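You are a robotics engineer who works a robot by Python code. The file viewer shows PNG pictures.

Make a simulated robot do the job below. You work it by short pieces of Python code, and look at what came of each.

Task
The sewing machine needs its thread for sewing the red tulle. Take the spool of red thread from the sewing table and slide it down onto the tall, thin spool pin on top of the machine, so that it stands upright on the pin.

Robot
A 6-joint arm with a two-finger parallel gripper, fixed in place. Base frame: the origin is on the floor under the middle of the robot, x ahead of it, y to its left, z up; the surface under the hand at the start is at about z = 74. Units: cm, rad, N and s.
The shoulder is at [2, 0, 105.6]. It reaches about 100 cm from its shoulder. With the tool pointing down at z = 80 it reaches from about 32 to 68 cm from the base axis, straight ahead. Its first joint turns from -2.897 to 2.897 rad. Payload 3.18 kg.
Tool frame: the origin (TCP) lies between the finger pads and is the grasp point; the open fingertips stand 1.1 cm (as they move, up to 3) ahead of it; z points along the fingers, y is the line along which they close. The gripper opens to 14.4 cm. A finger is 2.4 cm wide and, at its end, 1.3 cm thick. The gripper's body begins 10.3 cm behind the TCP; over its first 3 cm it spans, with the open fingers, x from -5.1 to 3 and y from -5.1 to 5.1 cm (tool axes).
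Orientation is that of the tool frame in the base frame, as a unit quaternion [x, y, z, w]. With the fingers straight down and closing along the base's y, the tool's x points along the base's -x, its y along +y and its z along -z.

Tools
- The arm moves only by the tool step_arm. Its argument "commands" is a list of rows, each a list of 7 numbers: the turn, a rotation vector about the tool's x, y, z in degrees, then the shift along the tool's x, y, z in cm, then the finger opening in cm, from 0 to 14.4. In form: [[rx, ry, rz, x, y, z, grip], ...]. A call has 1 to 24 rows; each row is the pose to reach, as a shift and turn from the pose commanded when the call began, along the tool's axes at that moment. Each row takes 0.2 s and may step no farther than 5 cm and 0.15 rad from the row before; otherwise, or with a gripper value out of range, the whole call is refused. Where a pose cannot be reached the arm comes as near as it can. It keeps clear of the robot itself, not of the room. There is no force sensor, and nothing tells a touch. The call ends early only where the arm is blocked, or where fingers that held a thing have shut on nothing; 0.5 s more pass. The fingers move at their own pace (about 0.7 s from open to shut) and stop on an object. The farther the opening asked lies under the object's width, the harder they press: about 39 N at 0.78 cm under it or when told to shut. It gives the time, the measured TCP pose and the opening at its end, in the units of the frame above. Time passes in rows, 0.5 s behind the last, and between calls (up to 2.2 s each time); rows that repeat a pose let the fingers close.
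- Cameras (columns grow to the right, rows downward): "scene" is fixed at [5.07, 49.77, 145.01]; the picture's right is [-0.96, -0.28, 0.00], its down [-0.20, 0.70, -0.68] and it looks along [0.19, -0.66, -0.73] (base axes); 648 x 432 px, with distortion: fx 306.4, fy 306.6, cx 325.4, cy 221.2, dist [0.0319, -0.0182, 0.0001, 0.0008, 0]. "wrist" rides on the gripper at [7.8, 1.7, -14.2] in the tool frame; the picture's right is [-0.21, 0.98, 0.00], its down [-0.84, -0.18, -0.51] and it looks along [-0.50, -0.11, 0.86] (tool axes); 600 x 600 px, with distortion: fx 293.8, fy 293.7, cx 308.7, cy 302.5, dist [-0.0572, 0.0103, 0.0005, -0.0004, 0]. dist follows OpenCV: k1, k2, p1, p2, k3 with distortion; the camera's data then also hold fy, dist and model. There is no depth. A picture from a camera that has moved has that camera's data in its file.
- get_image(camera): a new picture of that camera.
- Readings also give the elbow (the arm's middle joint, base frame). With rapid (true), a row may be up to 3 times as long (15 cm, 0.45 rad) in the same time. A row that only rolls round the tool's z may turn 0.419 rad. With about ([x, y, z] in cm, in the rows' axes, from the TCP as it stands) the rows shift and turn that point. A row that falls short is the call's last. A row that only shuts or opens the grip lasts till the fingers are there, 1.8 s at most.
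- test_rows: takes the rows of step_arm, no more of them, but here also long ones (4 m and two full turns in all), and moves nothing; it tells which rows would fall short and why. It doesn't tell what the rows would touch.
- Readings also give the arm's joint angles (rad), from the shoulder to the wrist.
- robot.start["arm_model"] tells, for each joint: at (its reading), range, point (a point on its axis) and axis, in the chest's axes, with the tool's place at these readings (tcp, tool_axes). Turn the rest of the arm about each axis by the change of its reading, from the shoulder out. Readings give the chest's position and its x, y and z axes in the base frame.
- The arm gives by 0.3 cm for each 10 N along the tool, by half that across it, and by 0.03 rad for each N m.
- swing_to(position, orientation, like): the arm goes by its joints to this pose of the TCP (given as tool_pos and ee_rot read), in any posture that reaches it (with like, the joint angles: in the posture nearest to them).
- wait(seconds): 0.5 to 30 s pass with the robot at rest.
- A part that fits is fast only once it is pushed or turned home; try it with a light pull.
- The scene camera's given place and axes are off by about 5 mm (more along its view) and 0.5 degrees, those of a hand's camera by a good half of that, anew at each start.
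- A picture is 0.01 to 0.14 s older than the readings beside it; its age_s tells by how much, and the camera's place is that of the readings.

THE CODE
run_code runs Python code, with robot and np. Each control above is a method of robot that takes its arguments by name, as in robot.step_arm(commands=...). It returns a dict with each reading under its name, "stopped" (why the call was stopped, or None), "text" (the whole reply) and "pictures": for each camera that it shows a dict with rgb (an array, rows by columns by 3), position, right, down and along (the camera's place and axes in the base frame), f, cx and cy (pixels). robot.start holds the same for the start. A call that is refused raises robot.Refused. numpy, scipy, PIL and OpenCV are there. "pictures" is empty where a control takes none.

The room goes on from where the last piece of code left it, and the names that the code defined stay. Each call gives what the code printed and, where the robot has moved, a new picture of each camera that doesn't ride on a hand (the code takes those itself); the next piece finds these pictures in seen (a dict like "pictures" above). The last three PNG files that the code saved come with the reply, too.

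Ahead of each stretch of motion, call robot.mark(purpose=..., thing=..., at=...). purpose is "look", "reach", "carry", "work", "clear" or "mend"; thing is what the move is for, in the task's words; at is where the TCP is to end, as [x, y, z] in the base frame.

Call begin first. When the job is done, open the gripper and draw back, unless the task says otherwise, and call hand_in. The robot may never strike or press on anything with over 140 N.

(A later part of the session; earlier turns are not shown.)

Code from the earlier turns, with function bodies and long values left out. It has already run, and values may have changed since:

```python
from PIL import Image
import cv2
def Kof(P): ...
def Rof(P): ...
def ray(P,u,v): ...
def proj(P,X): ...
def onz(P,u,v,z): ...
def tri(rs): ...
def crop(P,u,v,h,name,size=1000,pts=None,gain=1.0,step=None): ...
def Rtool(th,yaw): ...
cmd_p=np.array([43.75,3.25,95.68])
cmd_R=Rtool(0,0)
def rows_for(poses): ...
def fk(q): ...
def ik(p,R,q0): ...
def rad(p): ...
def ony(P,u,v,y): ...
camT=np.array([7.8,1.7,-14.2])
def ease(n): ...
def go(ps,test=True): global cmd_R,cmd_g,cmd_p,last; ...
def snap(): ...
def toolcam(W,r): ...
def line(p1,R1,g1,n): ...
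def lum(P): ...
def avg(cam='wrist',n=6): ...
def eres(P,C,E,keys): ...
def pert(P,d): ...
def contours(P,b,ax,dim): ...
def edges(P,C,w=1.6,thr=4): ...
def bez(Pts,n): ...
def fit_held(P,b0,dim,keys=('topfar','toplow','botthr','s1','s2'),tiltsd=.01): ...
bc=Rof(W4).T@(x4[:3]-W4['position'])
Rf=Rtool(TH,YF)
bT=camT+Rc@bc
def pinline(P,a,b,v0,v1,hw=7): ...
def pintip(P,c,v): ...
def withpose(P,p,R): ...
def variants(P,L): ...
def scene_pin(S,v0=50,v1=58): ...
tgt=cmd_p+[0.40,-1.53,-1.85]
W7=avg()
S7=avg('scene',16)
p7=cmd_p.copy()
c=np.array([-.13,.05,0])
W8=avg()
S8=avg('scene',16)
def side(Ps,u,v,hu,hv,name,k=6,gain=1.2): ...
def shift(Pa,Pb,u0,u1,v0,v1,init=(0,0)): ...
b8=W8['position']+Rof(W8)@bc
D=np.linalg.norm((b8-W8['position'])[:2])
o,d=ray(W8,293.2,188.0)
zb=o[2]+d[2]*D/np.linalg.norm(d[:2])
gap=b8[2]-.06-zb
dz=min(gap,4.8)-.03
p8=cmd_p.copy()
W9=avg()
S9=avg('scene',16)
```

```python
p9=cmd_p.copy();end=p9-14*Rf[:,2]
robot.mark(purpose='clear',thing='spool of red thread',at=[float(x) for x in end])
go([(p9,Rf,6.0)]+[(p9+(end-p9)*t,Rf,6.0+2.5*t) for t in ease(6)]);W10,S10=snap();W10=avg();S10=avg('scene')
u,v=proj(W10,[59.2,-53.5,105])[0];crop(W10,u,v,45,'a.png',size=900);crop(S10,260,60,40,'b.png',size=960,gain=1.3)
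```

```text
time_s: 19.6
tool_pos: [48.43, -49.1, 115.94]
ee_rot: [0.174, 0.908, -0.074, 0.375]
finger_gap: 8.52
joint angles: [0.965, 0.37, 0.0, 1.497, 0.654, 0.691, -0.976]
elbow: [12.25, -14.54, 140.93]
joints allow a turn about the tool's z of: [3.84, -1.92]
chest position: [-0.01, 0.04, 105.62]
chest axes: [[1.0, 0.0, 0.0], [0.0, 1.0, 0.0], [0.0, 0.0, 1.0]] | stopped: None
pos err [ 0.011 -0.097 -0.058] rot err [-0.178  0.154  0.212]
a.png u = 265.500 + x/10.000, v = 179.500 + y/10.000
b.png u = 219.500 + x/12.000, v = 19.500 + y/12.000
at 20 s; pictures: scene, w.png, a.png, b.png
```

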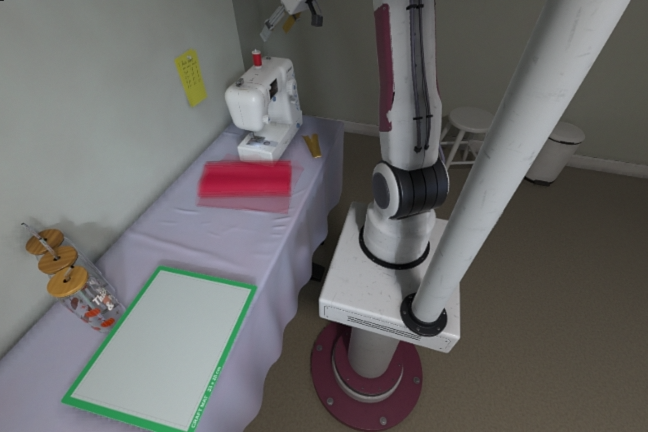

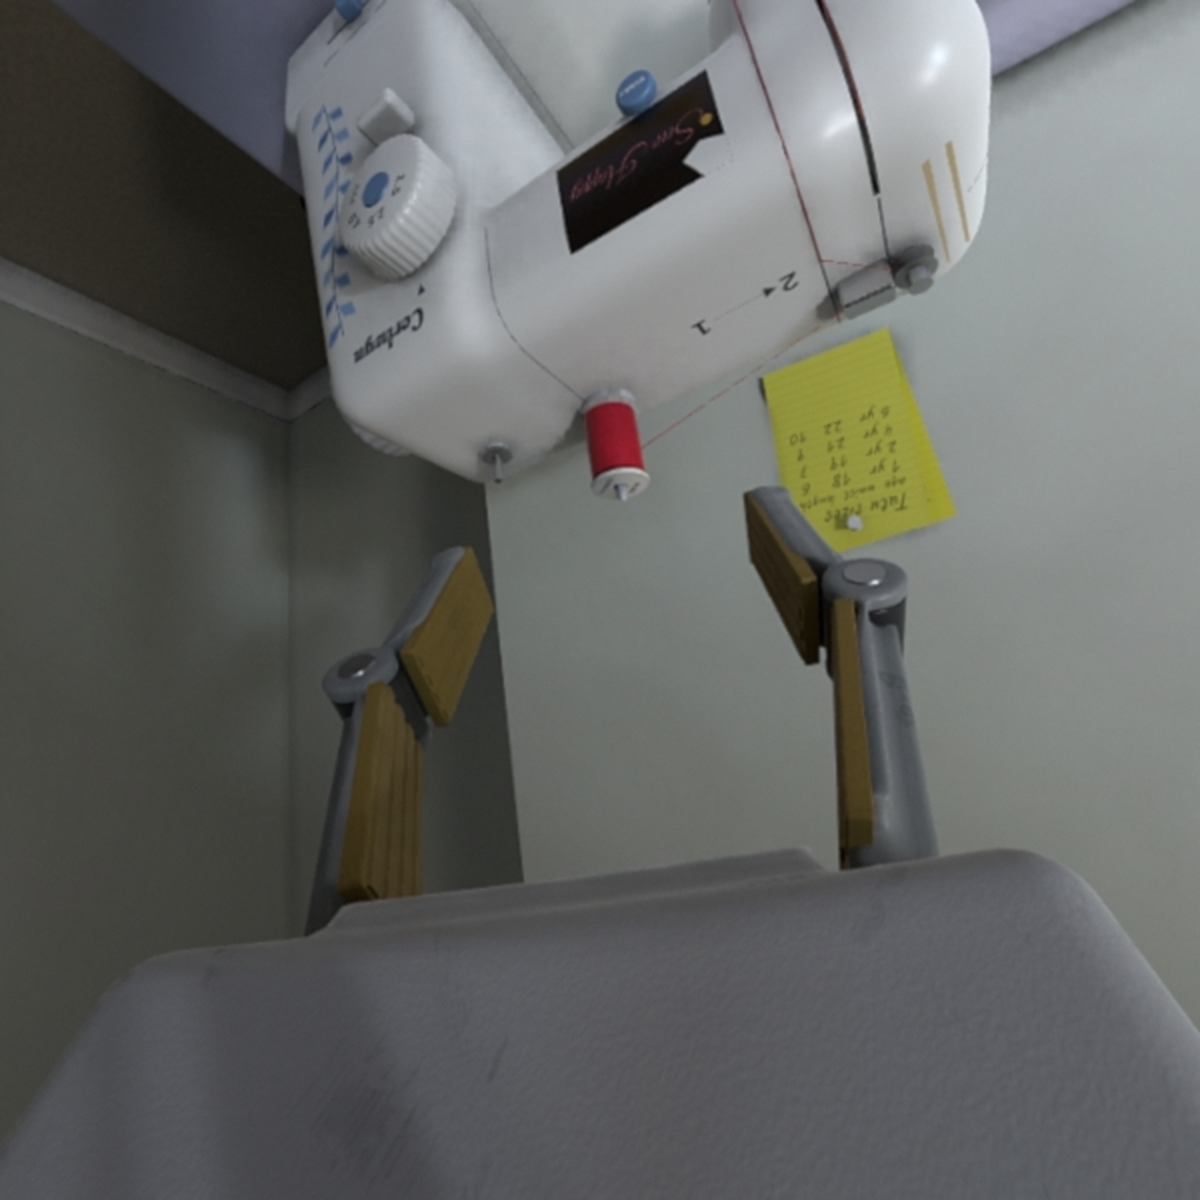

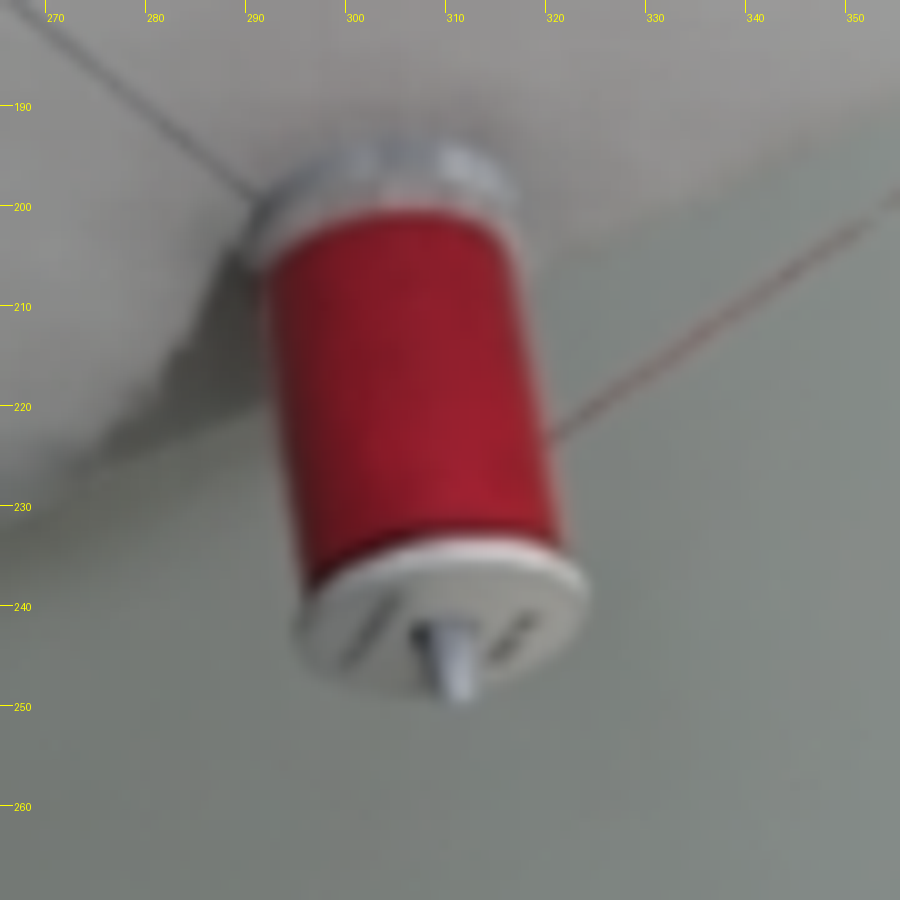

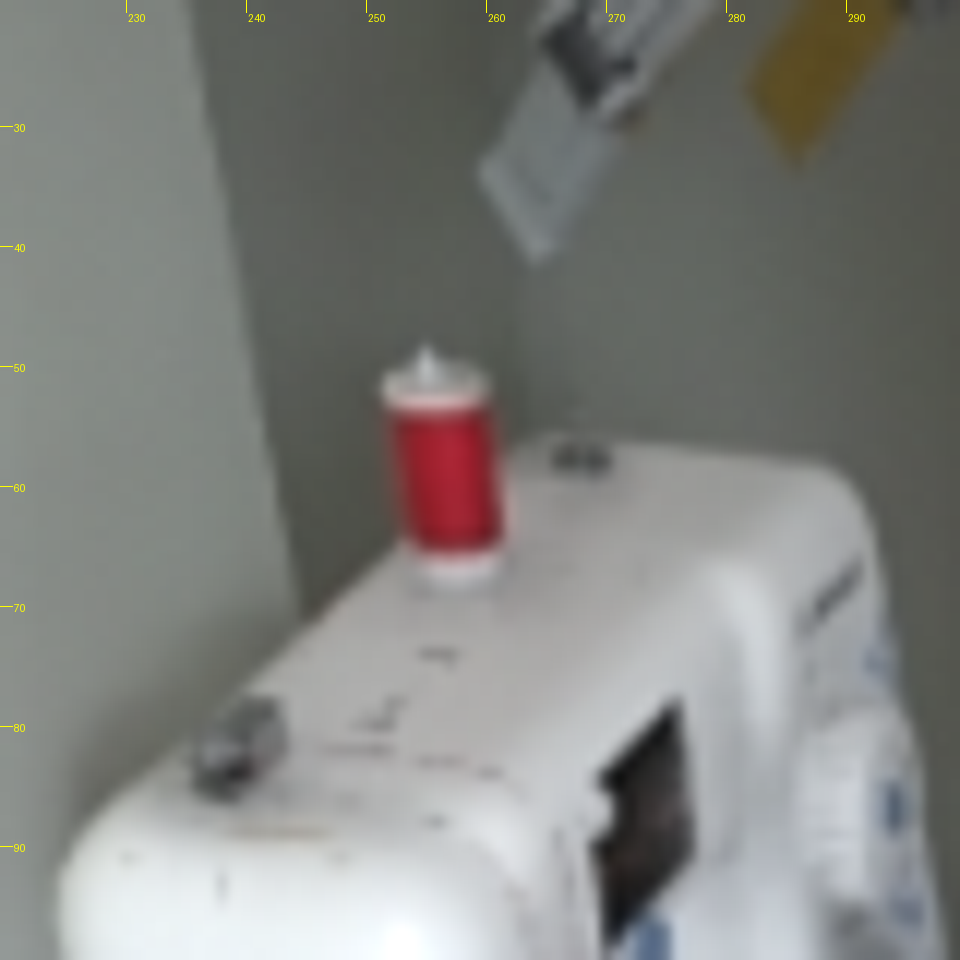

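Request:
hand_in()

```text
Handed in.
```

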